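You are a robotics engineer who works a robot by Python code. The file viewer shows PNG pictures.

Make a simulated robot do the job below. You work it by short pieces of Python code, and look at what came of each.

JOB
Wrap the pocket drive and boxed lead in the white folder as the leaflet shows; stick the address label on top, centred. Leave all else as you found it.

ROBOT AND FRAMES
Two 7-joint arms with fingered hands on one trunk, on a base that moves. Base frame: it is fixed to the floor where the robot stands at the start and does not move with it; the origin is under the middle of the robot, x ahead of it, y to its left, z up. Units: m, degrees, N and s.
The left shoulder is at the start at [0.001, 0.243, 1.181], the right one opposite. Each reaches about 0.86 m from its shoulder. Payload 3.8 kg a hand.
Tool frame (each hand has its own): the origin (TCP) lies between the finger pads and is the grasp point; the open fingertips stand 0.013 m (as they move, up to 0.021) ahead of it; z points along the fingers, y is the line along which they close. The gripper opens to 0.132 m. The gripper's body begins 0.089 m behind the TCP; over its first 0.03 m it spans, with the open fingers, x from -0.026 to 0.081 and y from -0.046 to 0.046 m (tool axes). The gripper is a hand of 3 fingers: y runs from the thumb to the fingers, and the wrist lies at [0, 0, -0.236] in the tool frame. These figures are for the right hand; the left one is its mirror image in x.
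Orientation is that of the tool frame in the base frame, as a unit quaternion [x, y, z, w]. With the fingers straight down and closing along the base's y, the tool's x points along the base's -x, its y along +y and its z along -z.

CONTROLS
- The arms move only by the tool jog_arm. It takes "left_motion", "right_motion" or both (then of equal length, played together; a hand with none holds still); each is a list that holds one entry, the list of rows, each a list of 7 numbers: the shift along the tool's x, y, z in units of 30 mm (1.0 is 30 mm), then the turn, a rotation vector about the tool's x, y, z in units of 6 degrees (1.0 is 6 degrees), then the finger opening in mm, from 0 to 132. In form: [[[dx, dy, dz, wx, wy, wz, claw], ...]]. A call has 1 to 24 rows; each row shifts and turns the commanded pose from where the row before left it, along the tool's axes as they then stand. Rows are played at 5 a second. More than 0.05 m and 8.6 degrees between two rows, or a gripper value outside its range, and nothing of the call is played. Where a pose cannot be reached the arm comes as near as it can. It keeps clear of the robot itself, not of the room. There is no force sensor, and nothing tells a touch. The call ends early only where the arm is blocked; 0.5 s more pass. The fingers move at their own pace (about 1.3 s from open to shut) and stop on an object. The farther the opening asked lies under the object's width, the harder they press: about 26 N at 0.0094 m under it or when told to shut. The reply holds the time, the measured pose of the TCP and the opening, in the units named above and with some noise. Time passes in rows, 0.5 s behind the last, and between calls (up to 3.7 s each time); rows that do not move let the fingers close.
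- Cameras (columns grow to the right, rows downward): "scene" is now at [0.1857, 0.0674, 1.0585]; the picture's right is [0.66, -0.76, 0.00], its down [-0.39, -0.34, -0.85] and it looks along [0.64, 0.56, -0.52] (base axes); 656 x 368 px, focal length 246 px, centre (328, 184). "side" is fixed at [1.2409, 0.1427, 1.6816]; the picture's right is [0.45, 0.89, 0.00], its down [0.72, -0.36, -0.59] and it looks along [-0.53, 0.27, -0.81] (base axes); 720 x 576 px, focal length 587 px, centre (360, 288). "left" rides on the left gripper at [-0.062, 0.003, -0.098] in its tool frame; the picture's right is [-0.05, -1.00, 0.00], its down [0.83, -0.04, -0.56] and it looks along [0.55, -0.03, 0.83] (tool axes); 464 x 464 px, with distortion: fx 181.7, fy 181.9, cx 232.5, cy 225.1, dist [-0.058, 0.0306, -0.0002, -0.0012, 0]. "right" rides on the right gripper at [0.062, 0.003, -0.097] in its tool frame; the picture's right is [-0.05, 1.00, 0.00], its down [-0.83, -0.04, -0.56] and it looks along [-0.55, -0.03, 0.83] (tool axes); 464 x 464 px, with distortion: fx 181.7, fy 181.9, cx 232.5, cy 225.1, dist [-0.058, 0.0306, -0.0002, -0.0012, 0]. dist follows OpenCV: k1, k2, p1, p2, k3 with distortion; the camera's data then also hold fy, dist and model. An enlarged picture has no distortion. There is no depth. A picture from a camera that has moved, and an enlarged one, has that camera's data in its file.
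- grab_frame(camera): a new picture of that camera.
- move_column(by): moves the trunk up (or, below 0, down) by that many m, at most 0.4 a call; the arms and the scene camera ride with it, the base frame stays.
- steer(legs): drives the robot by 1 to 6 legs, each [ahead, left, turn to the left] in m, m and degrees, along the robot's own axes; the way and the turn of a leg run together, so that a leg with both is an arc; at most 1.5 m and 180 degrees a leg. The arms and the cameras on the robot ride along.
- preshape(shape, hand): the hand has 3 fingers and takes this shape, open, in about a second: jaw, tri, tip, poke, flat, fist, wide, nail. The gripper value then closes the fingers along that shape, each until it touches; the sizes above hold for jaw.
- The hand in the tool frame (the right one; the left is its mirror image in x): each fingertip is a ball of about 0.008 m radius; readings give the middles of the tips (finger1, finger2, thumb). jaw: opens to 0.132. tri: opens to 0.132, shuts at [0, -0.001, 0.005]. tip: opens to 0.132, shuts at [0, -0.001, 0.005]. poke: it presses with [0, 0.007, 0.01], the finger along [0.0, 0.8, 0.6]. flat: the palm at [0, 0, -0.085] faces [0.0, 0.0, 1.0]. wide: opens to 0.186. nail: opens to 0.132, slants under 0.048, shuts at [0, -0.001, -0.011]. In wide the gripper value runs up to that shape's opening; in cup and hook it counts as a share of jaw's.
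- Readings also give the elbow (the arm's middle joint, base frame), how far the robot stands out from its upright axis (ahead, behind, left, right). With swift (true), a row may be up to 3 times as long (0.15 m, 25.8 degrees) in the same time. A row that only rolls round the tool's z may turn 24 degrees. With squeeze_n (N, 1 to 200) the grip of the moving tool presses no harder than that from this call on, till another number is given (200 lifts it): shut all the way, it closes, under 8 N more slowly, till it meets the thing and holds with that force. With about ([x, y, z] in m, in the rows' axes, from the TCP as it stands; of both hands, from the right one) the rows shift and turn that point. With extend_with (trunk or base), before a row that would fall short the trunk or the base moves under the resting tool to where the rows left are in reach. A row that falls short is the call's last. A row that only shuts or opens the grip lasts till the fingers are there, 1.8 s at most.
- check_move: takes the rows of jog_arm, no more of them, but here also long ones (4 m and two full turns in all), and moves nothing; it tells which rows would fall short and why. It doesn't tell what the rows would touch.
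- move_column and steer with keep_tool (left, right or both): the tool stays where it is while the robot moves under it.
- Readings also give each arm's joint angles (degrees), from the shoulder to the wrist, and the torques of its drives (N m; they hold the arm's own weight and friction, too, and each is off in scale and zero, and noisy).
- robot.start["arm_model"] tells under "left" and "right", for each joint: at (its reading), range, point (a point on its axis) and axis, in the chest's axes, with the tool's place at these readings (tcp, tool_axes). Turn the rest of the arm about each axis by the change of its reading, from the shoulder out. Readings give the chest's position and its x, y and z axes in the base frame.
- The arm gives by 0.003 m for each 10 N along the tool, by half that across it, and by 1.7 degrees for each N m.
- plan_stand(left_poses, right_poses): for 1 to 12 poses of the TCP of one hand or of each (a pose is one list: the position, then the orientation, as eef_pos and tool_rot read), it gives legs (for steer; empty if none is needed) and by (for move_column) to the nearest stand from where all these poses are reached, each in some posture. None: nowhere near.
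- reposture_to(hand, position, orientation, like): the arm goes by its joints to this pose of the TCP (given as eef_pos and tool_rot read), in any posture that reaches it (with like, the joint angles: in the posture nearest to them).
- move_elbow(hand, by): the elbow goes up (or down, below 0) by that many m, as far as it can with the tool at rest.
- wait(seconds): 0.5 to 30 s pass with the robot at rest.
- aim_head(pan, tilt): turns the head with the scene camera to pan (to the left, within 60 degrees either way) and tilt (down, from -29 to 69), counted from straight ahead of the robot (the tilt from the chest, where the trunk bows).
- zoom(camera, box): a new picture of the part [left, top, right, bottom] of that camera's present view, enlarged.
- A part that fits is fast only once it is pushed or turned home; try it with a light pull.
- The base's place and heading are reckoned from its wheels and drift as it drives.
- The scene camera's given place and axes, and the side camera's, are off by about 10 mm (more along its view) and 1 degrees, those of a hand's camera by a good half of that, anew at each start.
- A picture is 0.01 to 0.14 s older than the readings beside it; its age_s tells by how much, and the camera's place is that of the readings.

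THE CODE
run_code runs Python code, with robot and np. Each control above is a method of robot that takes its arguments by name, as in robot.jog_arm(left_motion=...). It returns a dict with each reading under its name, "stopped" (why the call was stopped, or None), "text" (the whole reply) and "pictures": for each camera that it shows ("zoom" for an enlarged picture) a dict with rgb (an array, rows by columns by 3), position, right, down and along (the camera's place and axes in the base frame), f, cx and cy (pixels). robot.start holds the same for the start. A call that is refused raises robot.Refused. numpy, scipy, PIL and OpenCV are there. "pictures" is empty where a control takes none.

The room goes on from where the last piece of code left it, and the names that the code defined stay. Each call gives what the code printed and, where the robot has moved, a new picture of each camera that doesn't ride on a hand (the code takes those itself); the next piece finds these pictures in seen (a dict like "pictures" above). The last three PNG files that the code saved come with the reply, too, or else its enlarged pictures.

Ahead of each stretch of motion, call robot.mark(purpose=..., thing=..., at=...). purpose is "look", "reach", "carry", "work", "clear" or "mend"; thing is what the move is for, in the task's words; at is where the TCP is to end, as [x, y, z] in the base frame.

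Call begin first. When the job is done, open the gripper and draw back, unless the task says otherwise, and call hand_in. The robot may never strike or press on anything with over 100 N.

Request:
begin()

```text
The code runs in /workdir/runs/start0.
time_s: 0.0
left_eef_pos: [0.343, 0.5014, 1.0365]
left_tool_rot: [0.0, 1.0, 0.0, 0.0]
left_finger_gap: 0.132
left_shape: jaw
left_fingertips: [[-0.0119, 0.0738, 0.0049], [0.0121, 0.0734, 0.0052], [0.0003, -0.0745, 0.004]]
left_joint angles: [-3.6, 128.4, -6.8, 101.3, -53.6, 67.4, -86.0]
left_joint torques: [6.03, 9.95, 4.66, -3.41, 0.06, -0.14, -0.03]
left_elbow: [0.058, 0.4994, 1.3698]
right_eef_pos: [0.4374, 0.0316, 1.0163]
right_tool_rot: [0.001, 1.0, 0.0, 0.0]
right_finger_gap: 0.132
right_shape: jaw
right_fingertips: [[0.0117, 0.0734, 0.0056], [-0.0118, 0.074, 0.0048], [-0.0003, -0.0744, 0.0044]]
right_joint angles: [96.9, 27.5, -66.9, 85.5, 92.2, -96.4, -12.0]
right_joint torques: [18.51, 4.07, 5.13, 0.14, -0.09, 0.02, 0.05]
right_elbow: [0.3462, -0.2531, 1.2183]
trunk travel left (down, up): [-0.482, 0.0]
robot x, y, heading: [-0.0024, -0.0004, 0.0]
stands out: [0.482, 0.28, 0.586, 0.321]
chest position: [-0.019, -0.0005, 1.1842]
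chest axes: [[0.9927, 0.0, -0.1209], [0.0, 1.0, 0.0], [0.1209, 0.0, 0.9927]]
head pan, tilt: [41.0, 31.3]
at 0 s; pictures: scene, side
```

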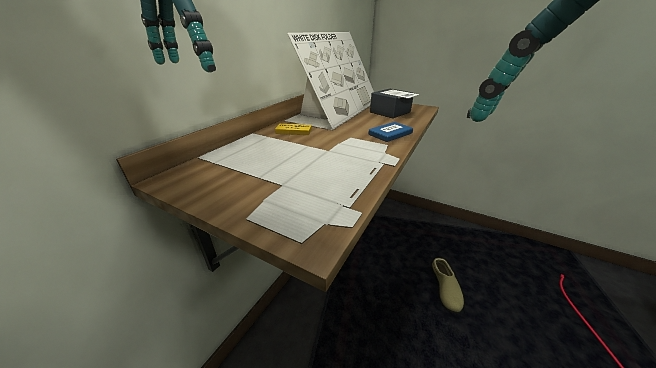

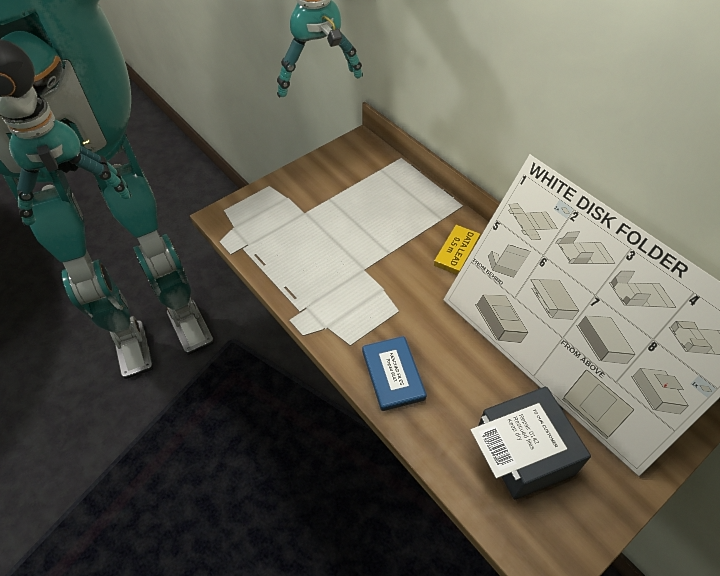

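```python
import numpy as np, cv2
from PIL import Image
print(robot.start.keys())
for k,v in robot.start['pictures'].items(): print(k,{a:b for a,b in v.items() if a!='rgb'})
print(robot.start['arm_model'])
r=robot.zoom(camera='side',box=[440,140,720,480]); Image.fromarray(r['pictures']['zoom']['rgb']).save('a.png'); print(r['text'])
r=robot.zoom(camera='scene',box=[280,20,400,135]); Image.fromarray(r['pictures']['zoom']['rgb']).save('b.png')
r=robot.zoom(camera='side',box=[200,140,480,360]); Image.fromarray(r['pictures']['zoom']['rgb']).save('c.png')
```

```text
dict_keys(['stopped', 'text', 'time_s', 'left_eef_pos', 'left_tool_rot', 'left_finger_gap', 'left_shape', 'left_fingertips', 'left_joint angles', 'left_joint torques', 'left_elbow', 'right_eef_pos', 'right_tool_rot', 'right_finger_gap', 'right_shape', 'right_fingertips', 'right_joint angles', 'right_joint torques', 'right_elbow', 'trunk travel left (down, up)', 'robot x, y, heading', 'stands out', 'chest position', 'chest axes', 'head pan, tilt', 'pictures', 'arm_model'])
scene {'position': array([0.1857, 0.0674, 1.0585]), 'right': array([ 0.6556, -0.7551,  0.    ]), 'down': array([-0.3927, -0.341 , -0.8541]), 'along': array([ 0.6449,  0.56  , -0.5201]), 'f': 245.8, 'cx': 328.0, 'cy': 184.0, 'age_s': 0.027}
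right {'position': array([0.3763, 0.0355, 1.1137]), 'right': array([0.0516, 0.9987, 0.0015]), 'down': array([ 0.8302, -0.0436,  0.5558]), 'along': array([ 0.5551, -0.0275, -0.8313]), 'f': 181.7, 'cx': 232.5, 'cy': 225.1, 'fy': 181.9, 'dist': array([-0.058 ,  0.0306, -0.0002, -0.0012,  0.    ]), 'model': 'radial', 'age_s': 0.042}
left {'position': array([0.4053, 0.5054, 1.134 ]), 'right': array([ 5.070e-02, -9.987e-01, -8.000e-04]), 'down': array([-0.8307, -0.0426,  0.5551]), 'along': array([-0.5543, -0.0275, -0.8318]), 'f': 181.7, 'cx': 232.5, 'cy': 225.1, 'fy': 181.9, 'dist': array([-0.058 ,  0.0306, -0.0002, -0.0012,  0.    ]), 'model': 'radial', 'age_s': 0.041}
side {'position': array([1.2409, 0.1427, 1.6816]), 'right': array([0.4489, 0.8936, 0.    ]), 'down': array([ 0.7205, -0.362 , -0.5914]), 'along': array([-0.5285,  0.2655, -0.8063]), 'f': 587.1, 'cx': 360.0, 'cy': 288.0, 'age_s': 0.076}
{'left': {'at': [-3.57, 128.36, -6.82, 101.33, -53.58, 67.36, -86.01], 'range': [[-66.0, 170.0], [-23.0, 147.0], [-147.0, 147.0], [2.0, 144.0], [-164.0, 164.0], [-115.0, 115.0], [-172.0, 172.0]], 'point': [[0.02, 0.1739, 0.0], [0.0187, 0.2429, 0.0], [0.0209, 0.3188, 0.06], [0.0551, 0.4985, 0.1954], [0.1529, 0.5157, 0.1868], [0.3473, 0.5027, 0.132], [0.354, 0.5027, 0.0774]], 'axis': [[0.0, -0.9553, -0.2955], [0.9981, 0.0184, -0.0594], [-0.0225, -0.7843, -0.62], [-0.1761, 0.6136, -0.7698], [-0.9605, 0.064, 0.2707], [0.0687, 0.9976, 0.0082], [-0.121, 0.0002, 0.9926]], 'slides': [False, False, False, False, False, False, False], 'tcp': [0.3759, 0.5027, -0.1026], 'tool_axes': [[-0.9926, -0.0004, -0.121], [-0.0004, 1.0, -0.0002], [0.121, -0.0002, -0.9926]]}, 'right': {'at': [96.88, 27.51, -66.94, 85.46, 92.17, -96.36, -12.01], 'range': [[-66.0, 170.0], [-23.0, 147.0], [-147.0, 147.0],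 [2.0, 144.0], [-164.0, 164.0], [-115.0, 115.0], [-172.0, 172.0]], 'point': [[0.02, -0.1739, 0.0], [0.0403, -0.2362, 0.0218], [0.1347, -0.2493, 0.0378], [0.3586, -0.2509, 0.0788], [0.4056, -0.1647, 0.0963], [0.4448, 0.0319, 0.1237], [0.4514, 0.0319, 0.0691]], 'axis': [[0.0, -0.9553, 0.2955], [0.1197, -0.2934, -0.9485], [0.9768, -0.1363, 0.1655], [-0.1798, -0.1007, 0.9785], [0.1936, 0.9717, 0.1356], [0.9706, -0.2099, 0.1181], [0.1209, 0.0005, -0.9927]], 'slides': [False, False, False, False, False, False, False], 'tcp': [0.4733, 0.032, -0.1109], 'tool_axes': [[-0.9927, 0.0018, -0.1209], [0.0017, 1.0, 0.0007], [0.1209, 0.0005, -0.9927]]}}
1.69 times; it has an f, cx and cy of its own
at 0 s; pictures: a.png, b.png, c.png
```

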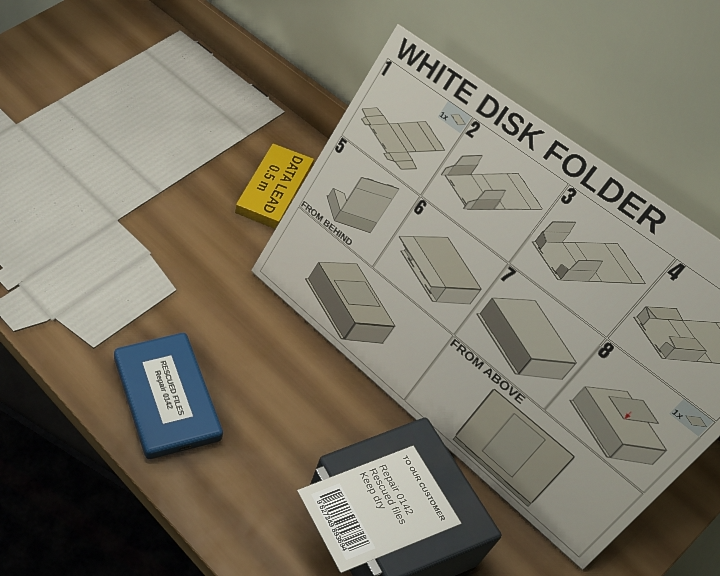

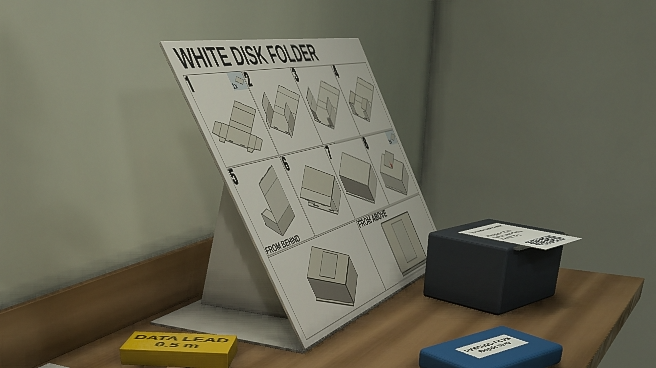

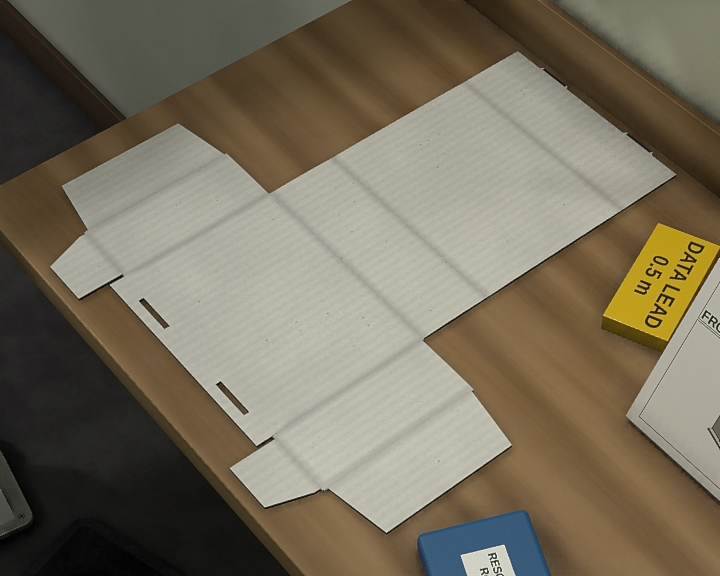

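```python
def Z(cam,box):
    return robot.zoom(camera=cam,box=box)['pictures']['zoom']
def ray(p,u,v):
    if 'dist' in p and p.get('dist') is not None:
        K=np.array([[p['f'],0,p['cx']],[0,p.get('fy',p['f']),p['cy']],[0,0,1]])
        x,y=cv2.undistortPoints(np.array([[[u,v]]],float),K,np.array(p['dist']))[0,0]
    else:
        x=(u-p['cx'])/p['f'];y=(v-p['cy'])/p['f']
    d=p['right']*x+p['down']*y+p['along']
    return np.array(p['position']),d/np.linalg.norm(d)
def onz(p,u,v,z):
    o,d=ray(p,u,v); return o+d*(z-o[2])/d[2]
def tri(*obs):
    A=np.zeros((3,3));b=np.zeros(3);rs=[]
    for p,u,v in obs:
        o,d=ray(p,u,v);M=np.eye(3)-np.outer(d,d);A+=M;b+=M@o;rs.append((o,d))
    X=np.linalg.solve(A,b)
    return X,[np.linalg.norm(np.cross(X-o,d)) for o,d in rs]
def proj(p,X):
    X=np.asarray(X,float);d=X-p['position']
    x=d@p['right'];y=d@p['down'];z=d@p['along']
    x=x/z;y=y/z
    if 'dist' in p and p.get('dist') is not None:
        k1,k2,p1,p2,k3=p['dist'];r2=x*x+y*y;s=1+k1*r2+k2*r2*r2+k3*r2**3
        x,y=x*s+2*p1*x*y+p2*(r2+2*x*x),y*s+p1*(r2+2*y*y)+2*p2*x*y
    return np.stack([p['cx']+p['f']*x,p['cy']+p.get('fy',p['f'])*y],-1)
# mosaic of side camera at 6x
def mosaic(cam,box,s=6):
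    W,H=(720,576) if cam=='side' else (656,368)
    base=robot.grab_frame(camera=cam)['pictures'][cam]
    l,t,r,b=box
    out=np.zeros(((b-t)*s,(r-l)*s,3),np.uint8)
    w,h=W//s,H//s
    for y in range(t,b,h-4):
        for x in range(l,r,w-4):
            x0=min(x,W-w);y0=min(y,H-h)
            z=Z(cam,[x0,y0,x0+w,y0+h])
            k=z['f']/base['f']
            # z px -> base px
            M=np.array([[s/k,0,s*(base['cx']-z['cx']/k-l)],[0,s/k,s*(base['cy']-z['cy']/k-t)]])
            im=cv2.warpAffine(z['rgb'],M,(out.shape[1],out.shape[0]))
            m=cv2.warpAffine(np.ones(z['rgb'].shape[:2],np.uint8)*255,M,(out.shape[1],out.shape[0]))
            m=cv2.erode(m,np.ones((3,3)))==255
            out[m]=im[m]
    p=dict(base);p['rgb']=out;p['f']=base['f']*s;p['cx']=(base['cx']-l)*s;p['cy']=(base['cy']-t)*s
    return p
z=Z('side',[480,180,600,276]); print({a:b for a,b in z.items() if a!='rgb'},z['rgb'].shape)
LF=mosaic('side',[440,150,720,480])
Image.fromarray(LF['rgb']).save('a.png')
```

```text
{'position': array([1.2409, 0.1427, 1.6816]), 'right': array([0.4489, 0.8936, 0.    ]), 'down': array([ 0.7205, -0.362 , -0.5914]), 'along': array([-0.5285,  0.2655, -0.8063]), 'f': 3522.5, 'cx': -720.0, 'cy': 648.0, 'age_s': 0.076} (576, 720, 3)
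at 0 s; pictures: a.png
```

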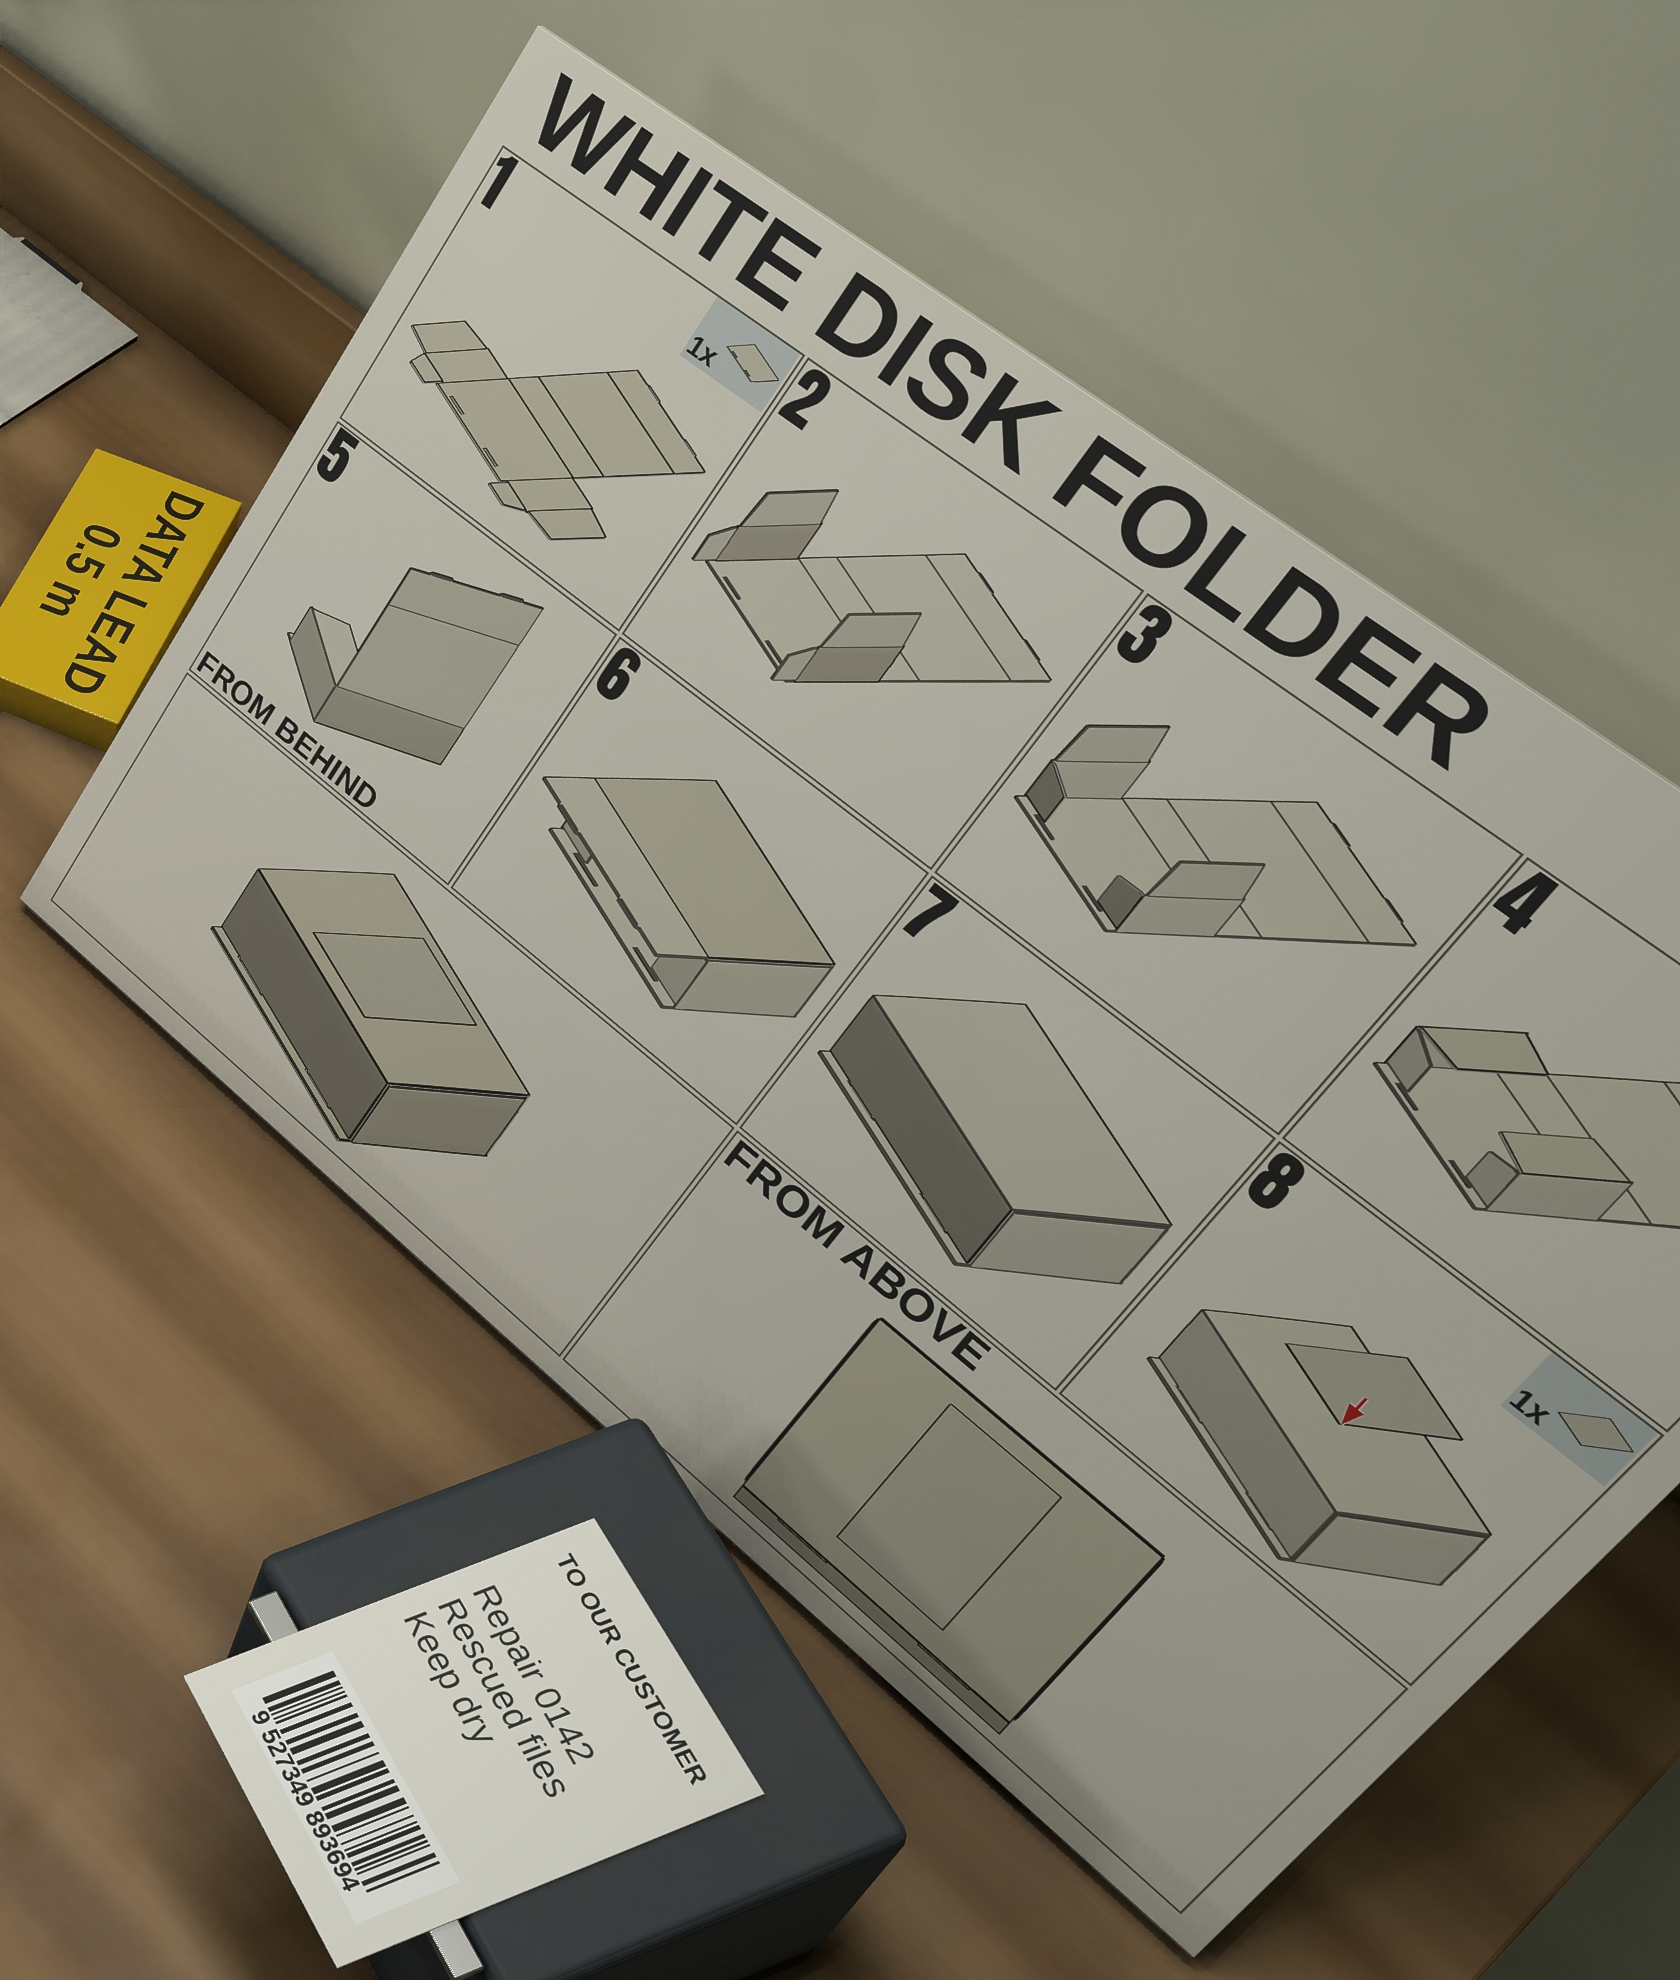

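```python
src=np.float32([[504,148],[1525,856],[1181,1912],[51,900]])
# rectify using 3 columns on top; bottom right is 4 columns
src=np.float32([[504,148],[1525,856],[1058,1390],[189,672]])
dst=np.float32([[0,0],[1800,0],[1200,1200],[0,1200]])
src=np.float32([[504,148],[1525,856],[1410,1686],[189,672]])
dst=np.float32([[0,0],[1800,0],[2400,1200],[0,1200]])
src[2]=[1410,1686]
H=cv2.getPerspectiveTransform(src,dst*0.8+30)
im=cv2.warpPerspective(LF['rgb'],H,(2000,1600),flags=cv2.INTER_CUBIC)
Image.fromarray(im).save('a.png')
BL=mosaic('side',[200,140,490,420])
Image.fromarray(BL['rgb']).save('b.png')
SC=mosaic('scene',[180,80,440,260])
Image.fromarray(SC['rgb']).save('c.png')
```

```text
at 0 s; pictures: a.png, b.png, c.png
```

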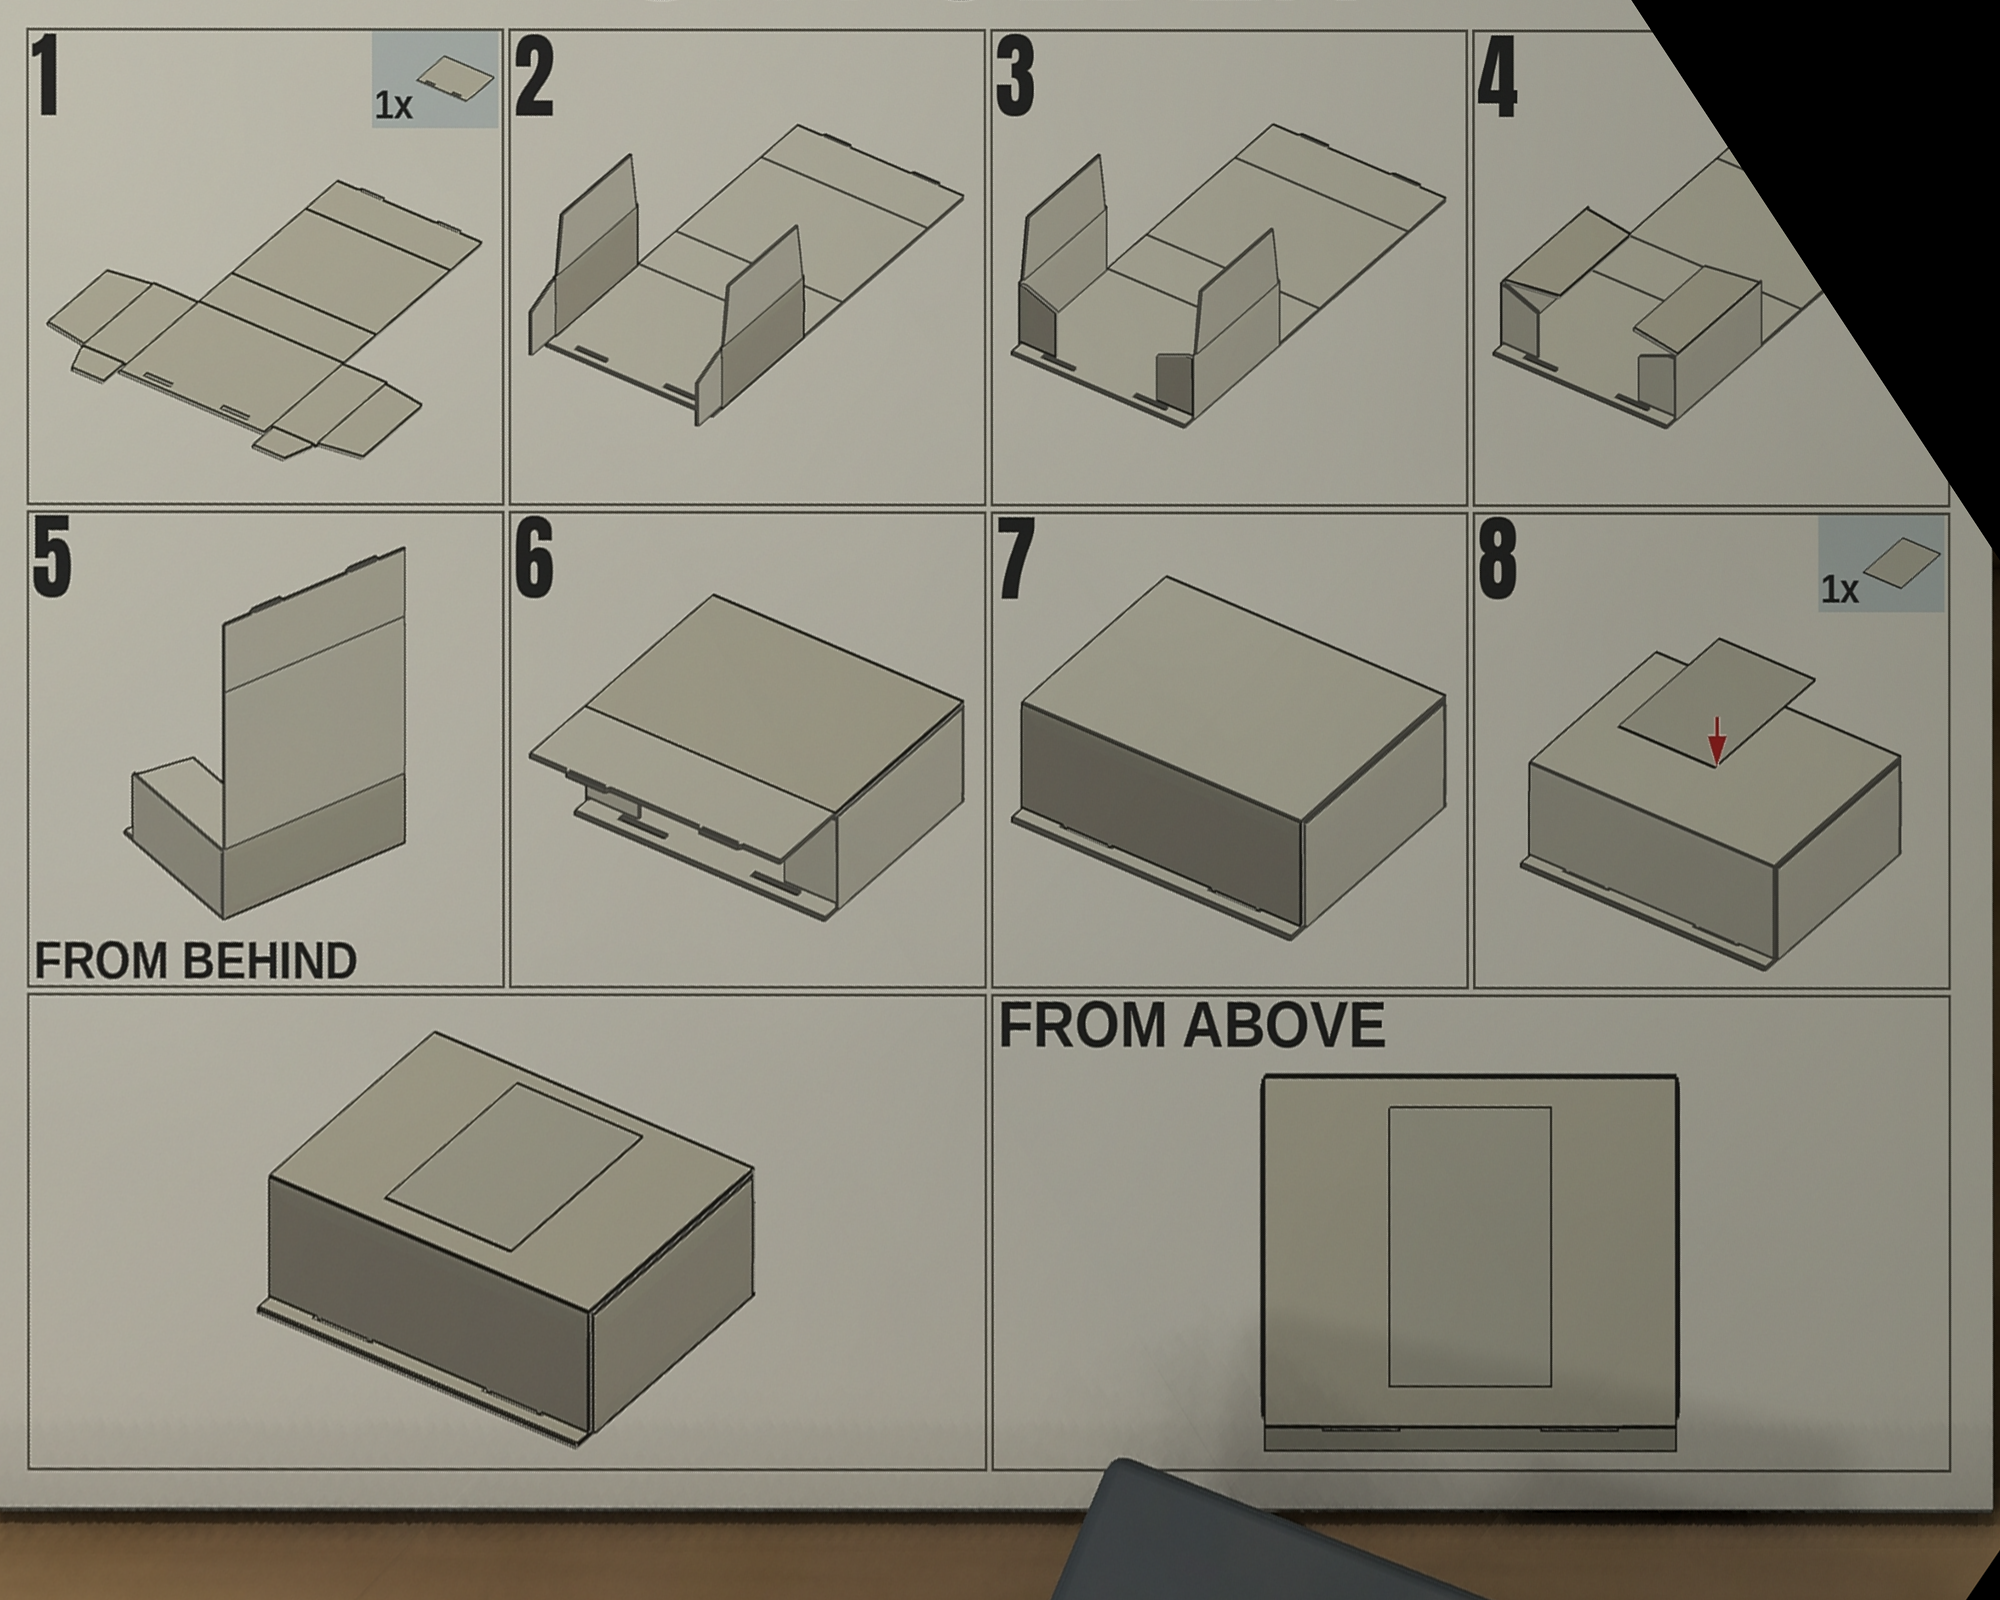

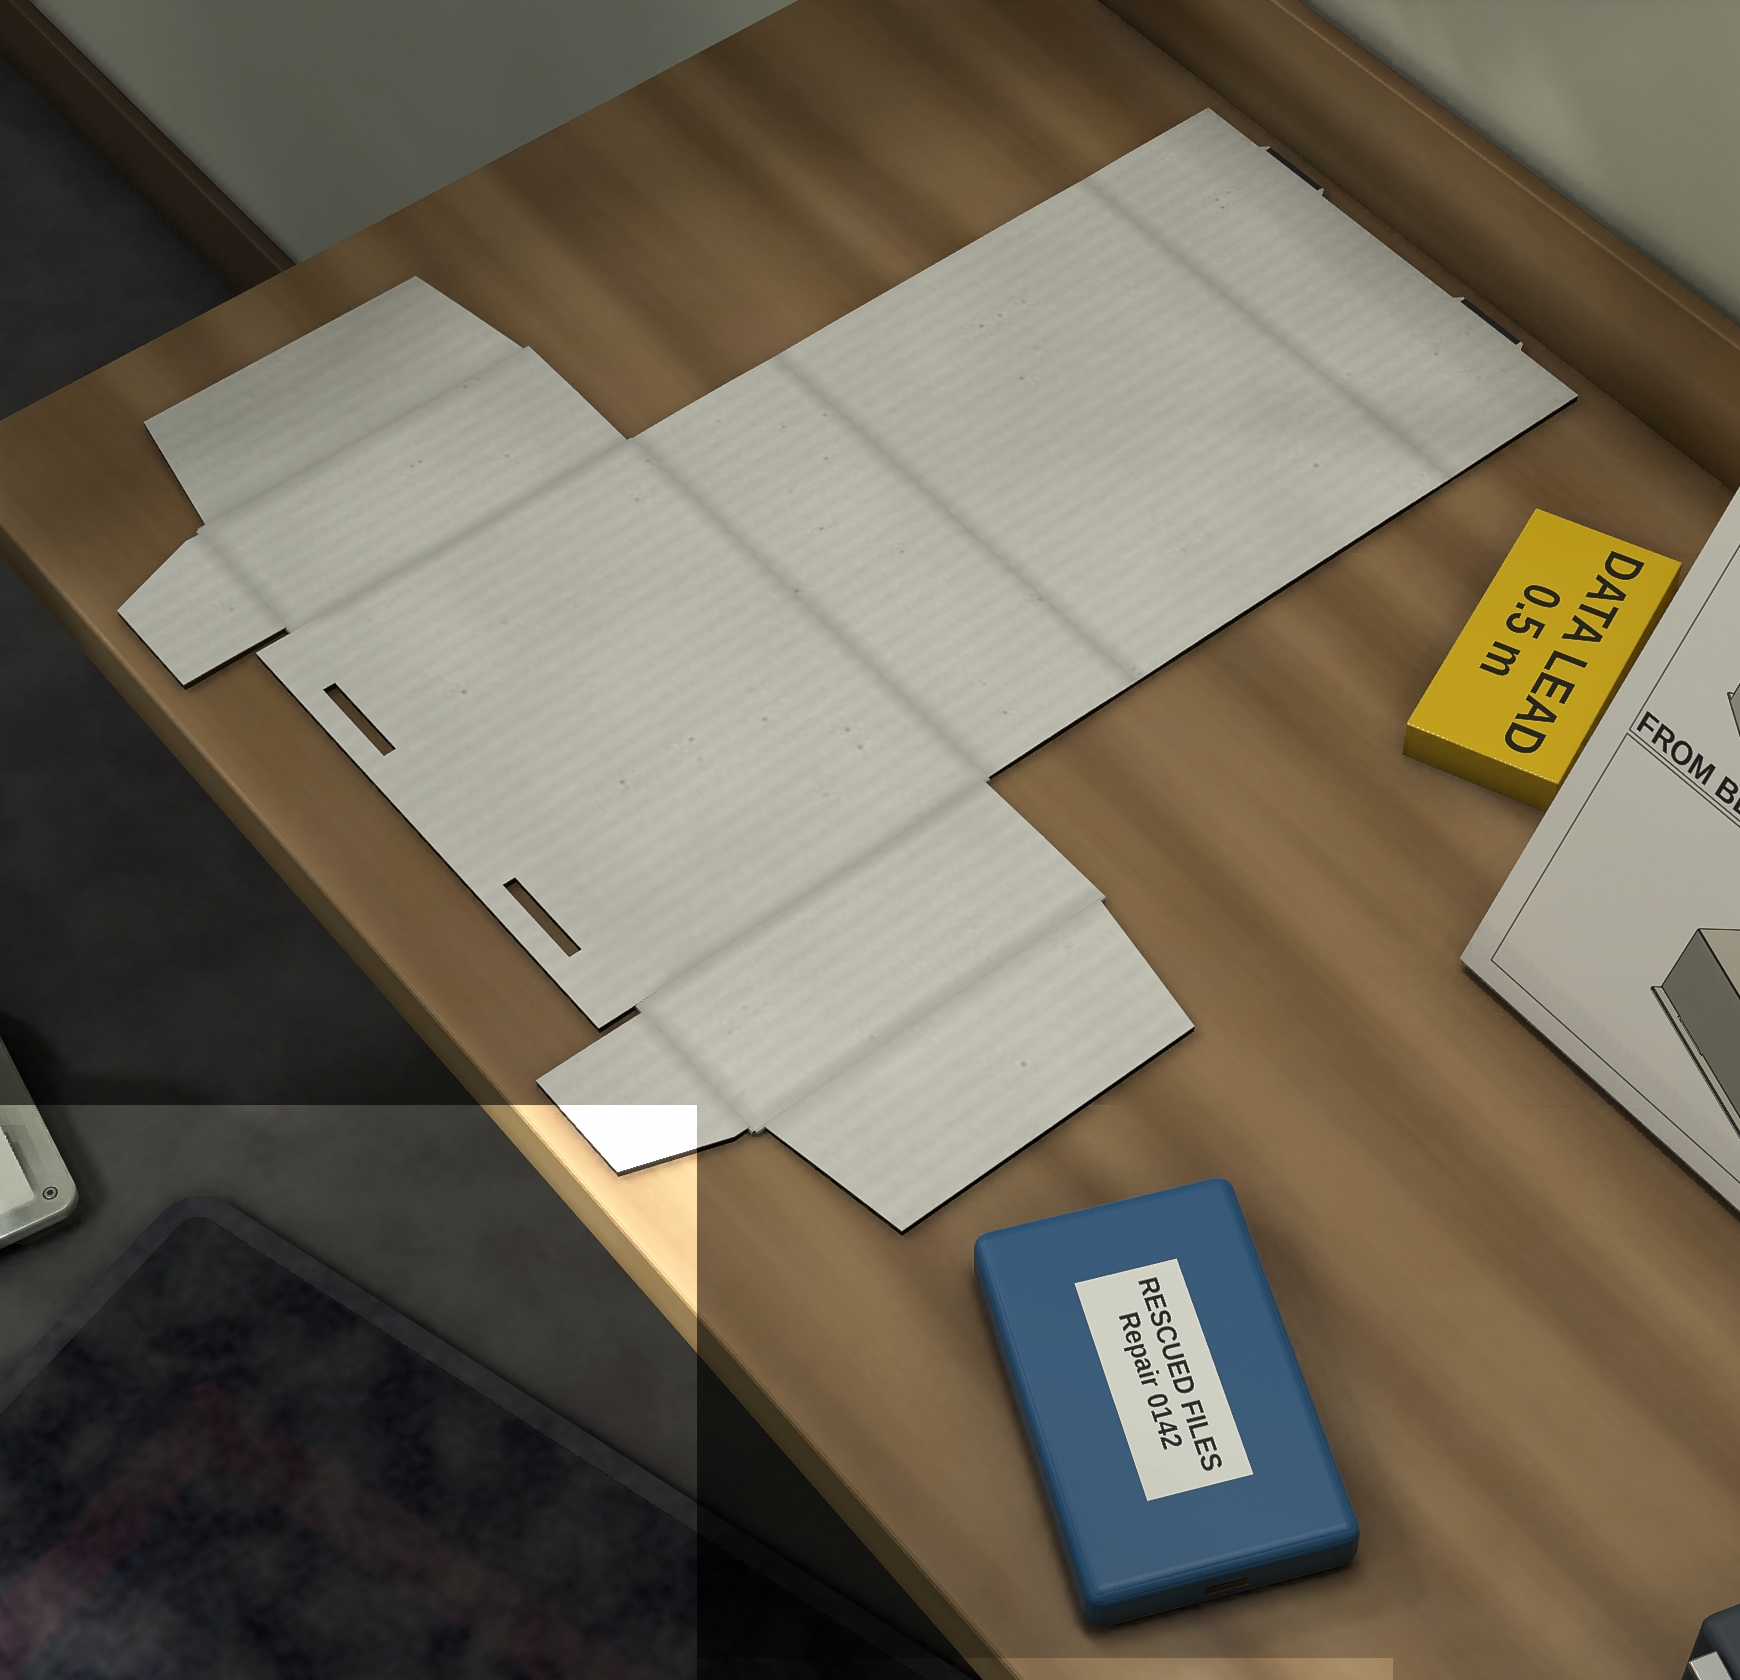

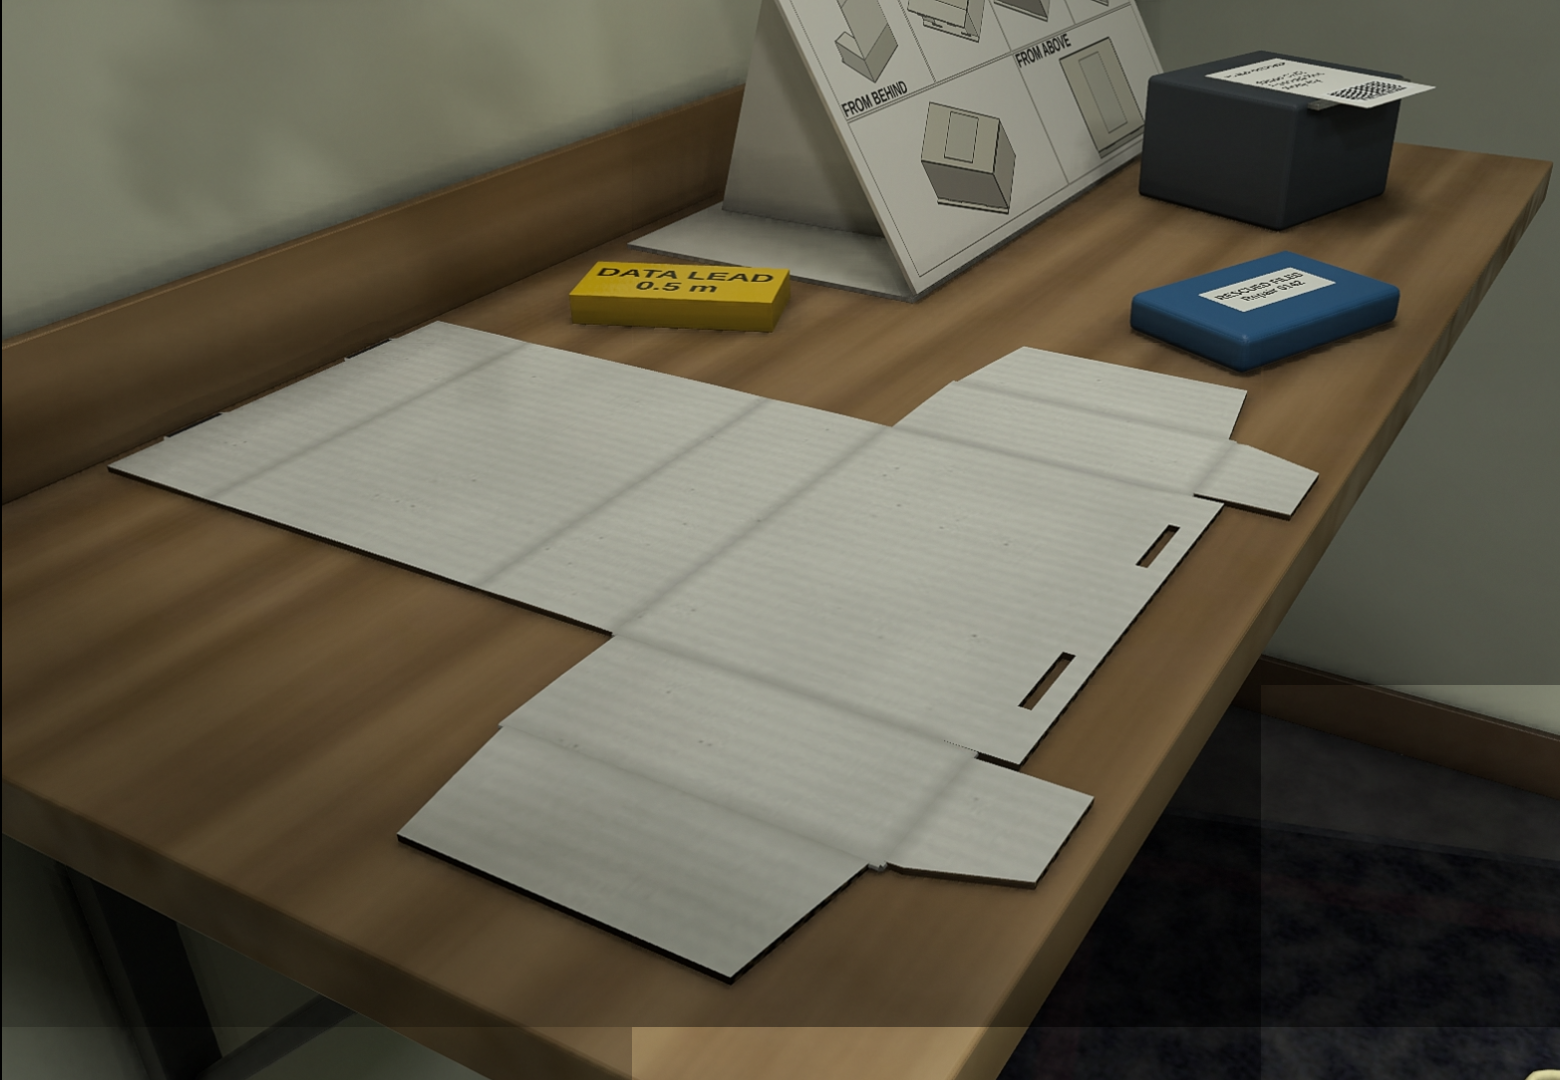

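```python
pairs={
'flapN_back':((416,277),(398,835)),
'flapN_front':((145,423),(731,978)),
'earN_out':((118,610),(1035,882)),
'earN_in':((184,685),(1093,797)),
'baseN_front':((257,653),(1019,765)),
'baseN_back':((629,438),(613,632)),
'endN':((1208,108),(108,466)),
'endF':((1577,396),(437,321)),
'baseF_back':((988,779),(893,427)),
'flapF_back':((1194,1026),(1024,347)),
'flapF_front':((902,1231),(1246,391)),
'earF_in':((537,1081),(1289,515)),
'earF_out':((619,1172),(1318,473)),
'lead1':((1536,509),(570,293)),
'lead2':((1407,723),(775,303)),
'lead3':((1681,563),(598,262)),
}
for k,(a,b) in pairs.items():
    X,e=tri((BL,*a),(SC,*b)); print(k,X.round(4),np.round(e,4))
L0=robot.grab_frame(camera='left')['pictures']['left'];R0=robot.grab_frame(camera='right')['pictures']['right']
Image.fromarray(cv2.resize(L0['rgb'],None,fx=2,fy=2)).save('a.png');Image.fromarray(cv2.resize(R0['rgb'],None,fx=2,fy=2)).save('b.png')
```

```text
flapN_back [0.3359 0.3796 0.7982] [0.0023 0.0023]
flapN_front [0.3588 0.2705 0.7973] [0.0017 0.0017]
earN_out [0.4358 0.2348 0.7976] [0.0016 0.0016]
earN_in [0.476  0.2437 0.7976] [0.0015 0.0015]
baseN_front [0.4743 0.2691 0.7978] [0.002 0.002]
baseN_back [0.443  0.4156 0.7995] [0.0022 0.0022]
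endN [0.3899 0.6717 0.8018] [0.0035 0.0035]
endF [0.5764 0.7125 0.8035] [0.0035 0.0035]
baseF_back [0.632  0.4562 0.8007] [0.0039 0.0039]
flapF_back [0.7442 0.4686 0.8019] [0.0036 0.0036]
flapF_front [0.7673 0.3596 0.8006] [0.003 0.003]
earF_in [0.6706 0.286  0.7989] [0.0024 0.0024]
earF_out [0.7112 0.2949 0.7995] [0.0026 0.0026]
lead1 [0.624  0.6638 0.8168] [0.0036 0.0036]
lead2 [0.6828 0.5782 0.8161] [0.0045 0.0045]
lead3 [0.6657 0.6928 0.8169] [0.0039 0.0039]
at 0 s; pictures: a.png, b.png
```

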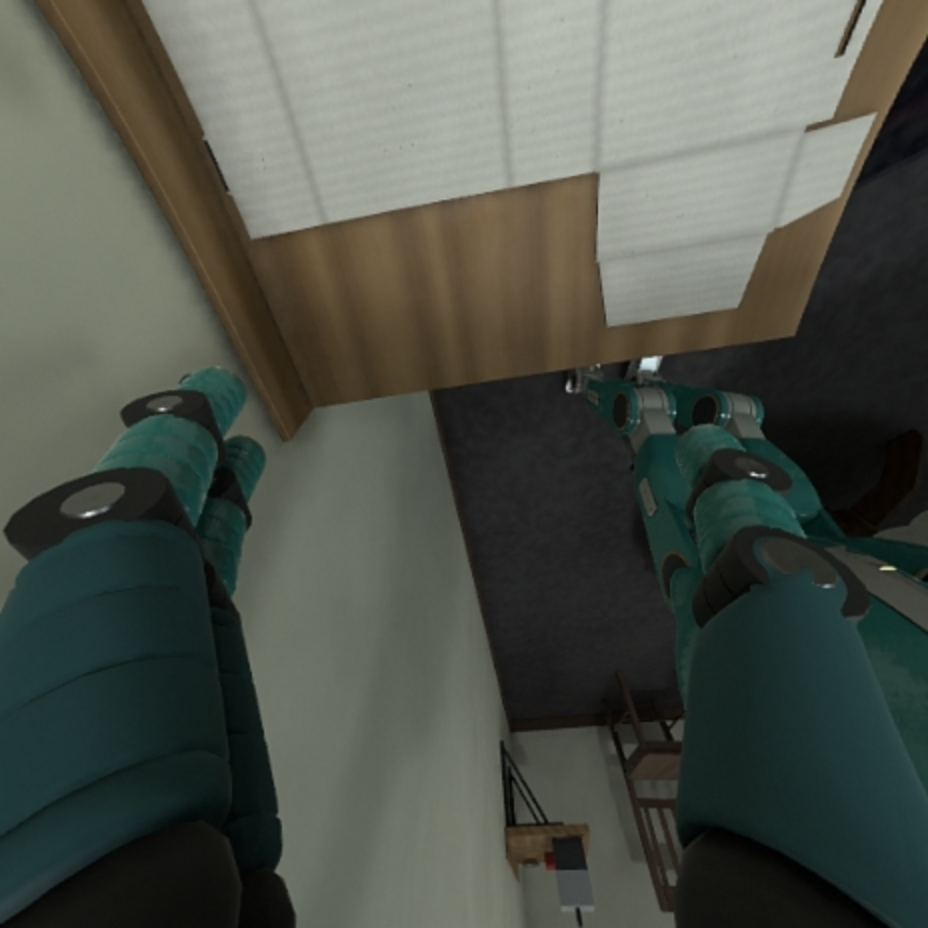

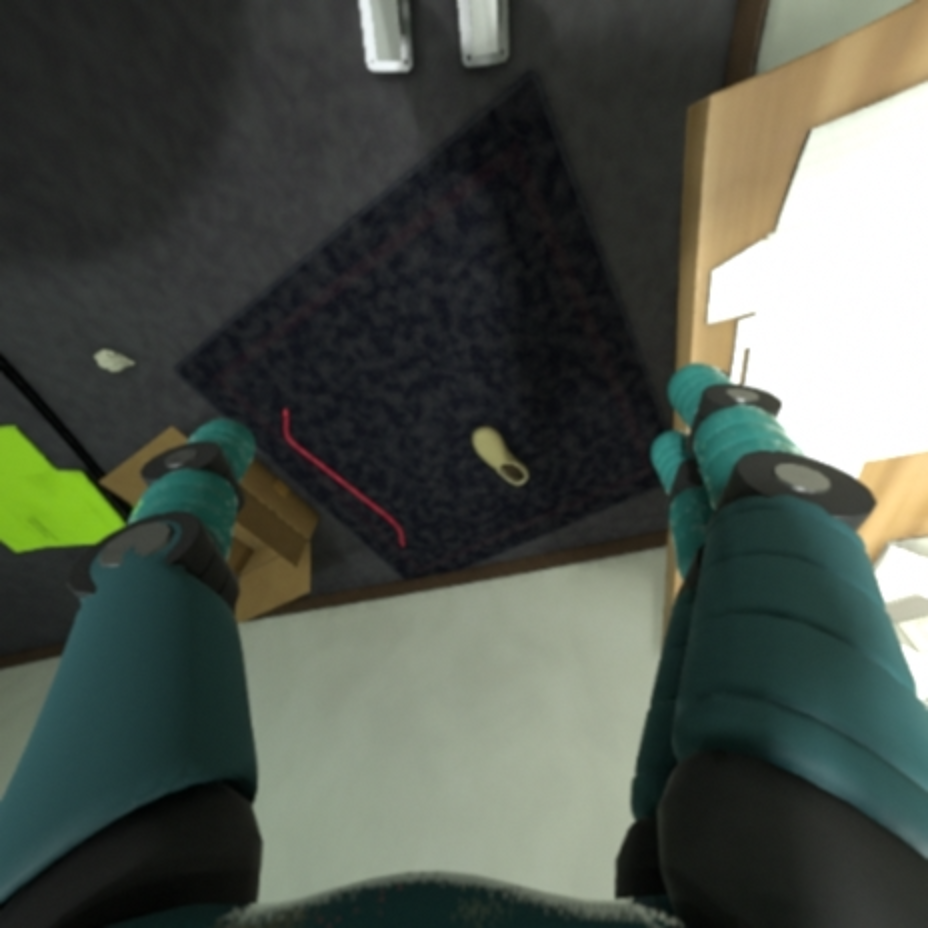

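```python
def ortho(p,z,O,ang,ur,vr,res=0.0005):
    U=np.array([np.cos(ang),np.sin(ang),0]);V=np.array([-np.sin(ang),np.cos(ang),0])
    us=np.arange(ur[0],ur[1],res);vs=np.arange(vr[1],vr[0],-res)
    X=np.array([O[0],O[1],z])+us[None,:,None]*U+vs[:,None,None]*V
    m=proj(p,X).astype(np.float32)
    return cv2.remap(p['rgb'],m[...,0],m[...,1],cv2.INTER_LINEAR)
def grid(im,ur,vr,res=0.0005,step=0.05):
    im=im.copy()
    for u in np.arange(np.ceil(ur[0]/step)*step,ur[1],step):
        x=int(round((u-ur[0])/res));cv2.line(im,(x,0),(x,im.shape[0]),(255,0,0),1);cv2.putText(im,'%.2f'%u,(x+2,14),0,0.5,(255,255,0),1)
    for v in np.arange(np.ceil(vr[0]/step)*step,vr[1],step):
        y=int(round((vr[1]-v)/res));cv2.line(im,(0,y),(im.shape[1],y),(255,0,0),1);cv2.putText(im,'%.2f'%v,(2,y-2),0,0.5,(255,255,0),1)
    return im
S2=Z('side',[180,90,720,576]); 
S1=robot.grab_frame(camera='side')['pictures']['side']
zt=0.7995
for k,(a,b) in pairs.items(): print(k,onz(BL,*a,zt).round(4))
O=onz(BL,257,653,zt);E=onz(BL,599,1027,zt);ang=np.arctan2(E[1]-O[1],E[0]-O[0]);print(O,E,np.degrees(ang),np.linalg.norm(E-O))
B=onz(BL,1208,108,zt);print(np.degrees(np.arctan2(B[1]-O[1],B[0]-O[0])))
ur=(-0.25,0.85);vr=(-0.1,0.5)
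Image.fromarray(grid(ortho(S1,zt,O,ang,ur,vr,0.0007),ur,vr,0.0007)).save('a.png')
ur=(-0.2,0.5);vr=(-0.06,0.46)
Image.fromarray(grid(ortho(BL,zt,O,ang,ur,vr,0.0004),ur,vr,0.0004)).save('b.png')
z=Z('left',[60,40,160,140]);Image.fromarray(z['rgb']).save('c.png')
```

```text
flapN_back [0.3349 0.3812 0.7995]
flapN_front [0.3597 0.2718 0.7995]
earN_out [0.4366 0.2361 0.7995]
earN_in [0.4768 0.2449 0.7995]
baseN_front [0.4746 0.2707 0.7995]
baseN_back [0.4409 0.4177 0.7995]
endN [0.3835 0.6763 0.7995]
endF [0.5699 0.7187 0.7995]
baseF_back [0.6283 0.4604 0.7995]
flapF_back [0.7406 0.4731 0.7995]
flapF_front [0.7653 0.3628 0.7995]
earF_in [0.6699 0.2882 0.7995]
earF_out [0.7101 0.2974 0.7995]
lead1 [0.6083 0.6779 0.7995]
lead2 [0.6684 0.5912 0.7995]
lead3 [0.6506 0.7081 0.7995]
[0.47462798 0.27074556 0.7995    ] [0.66029479 0.31243359 0.7995    ] 12.654825946177088 0.19028940473031064
102.6621116920483
at 0 s; pictures: a.png, b.png, c.png
```

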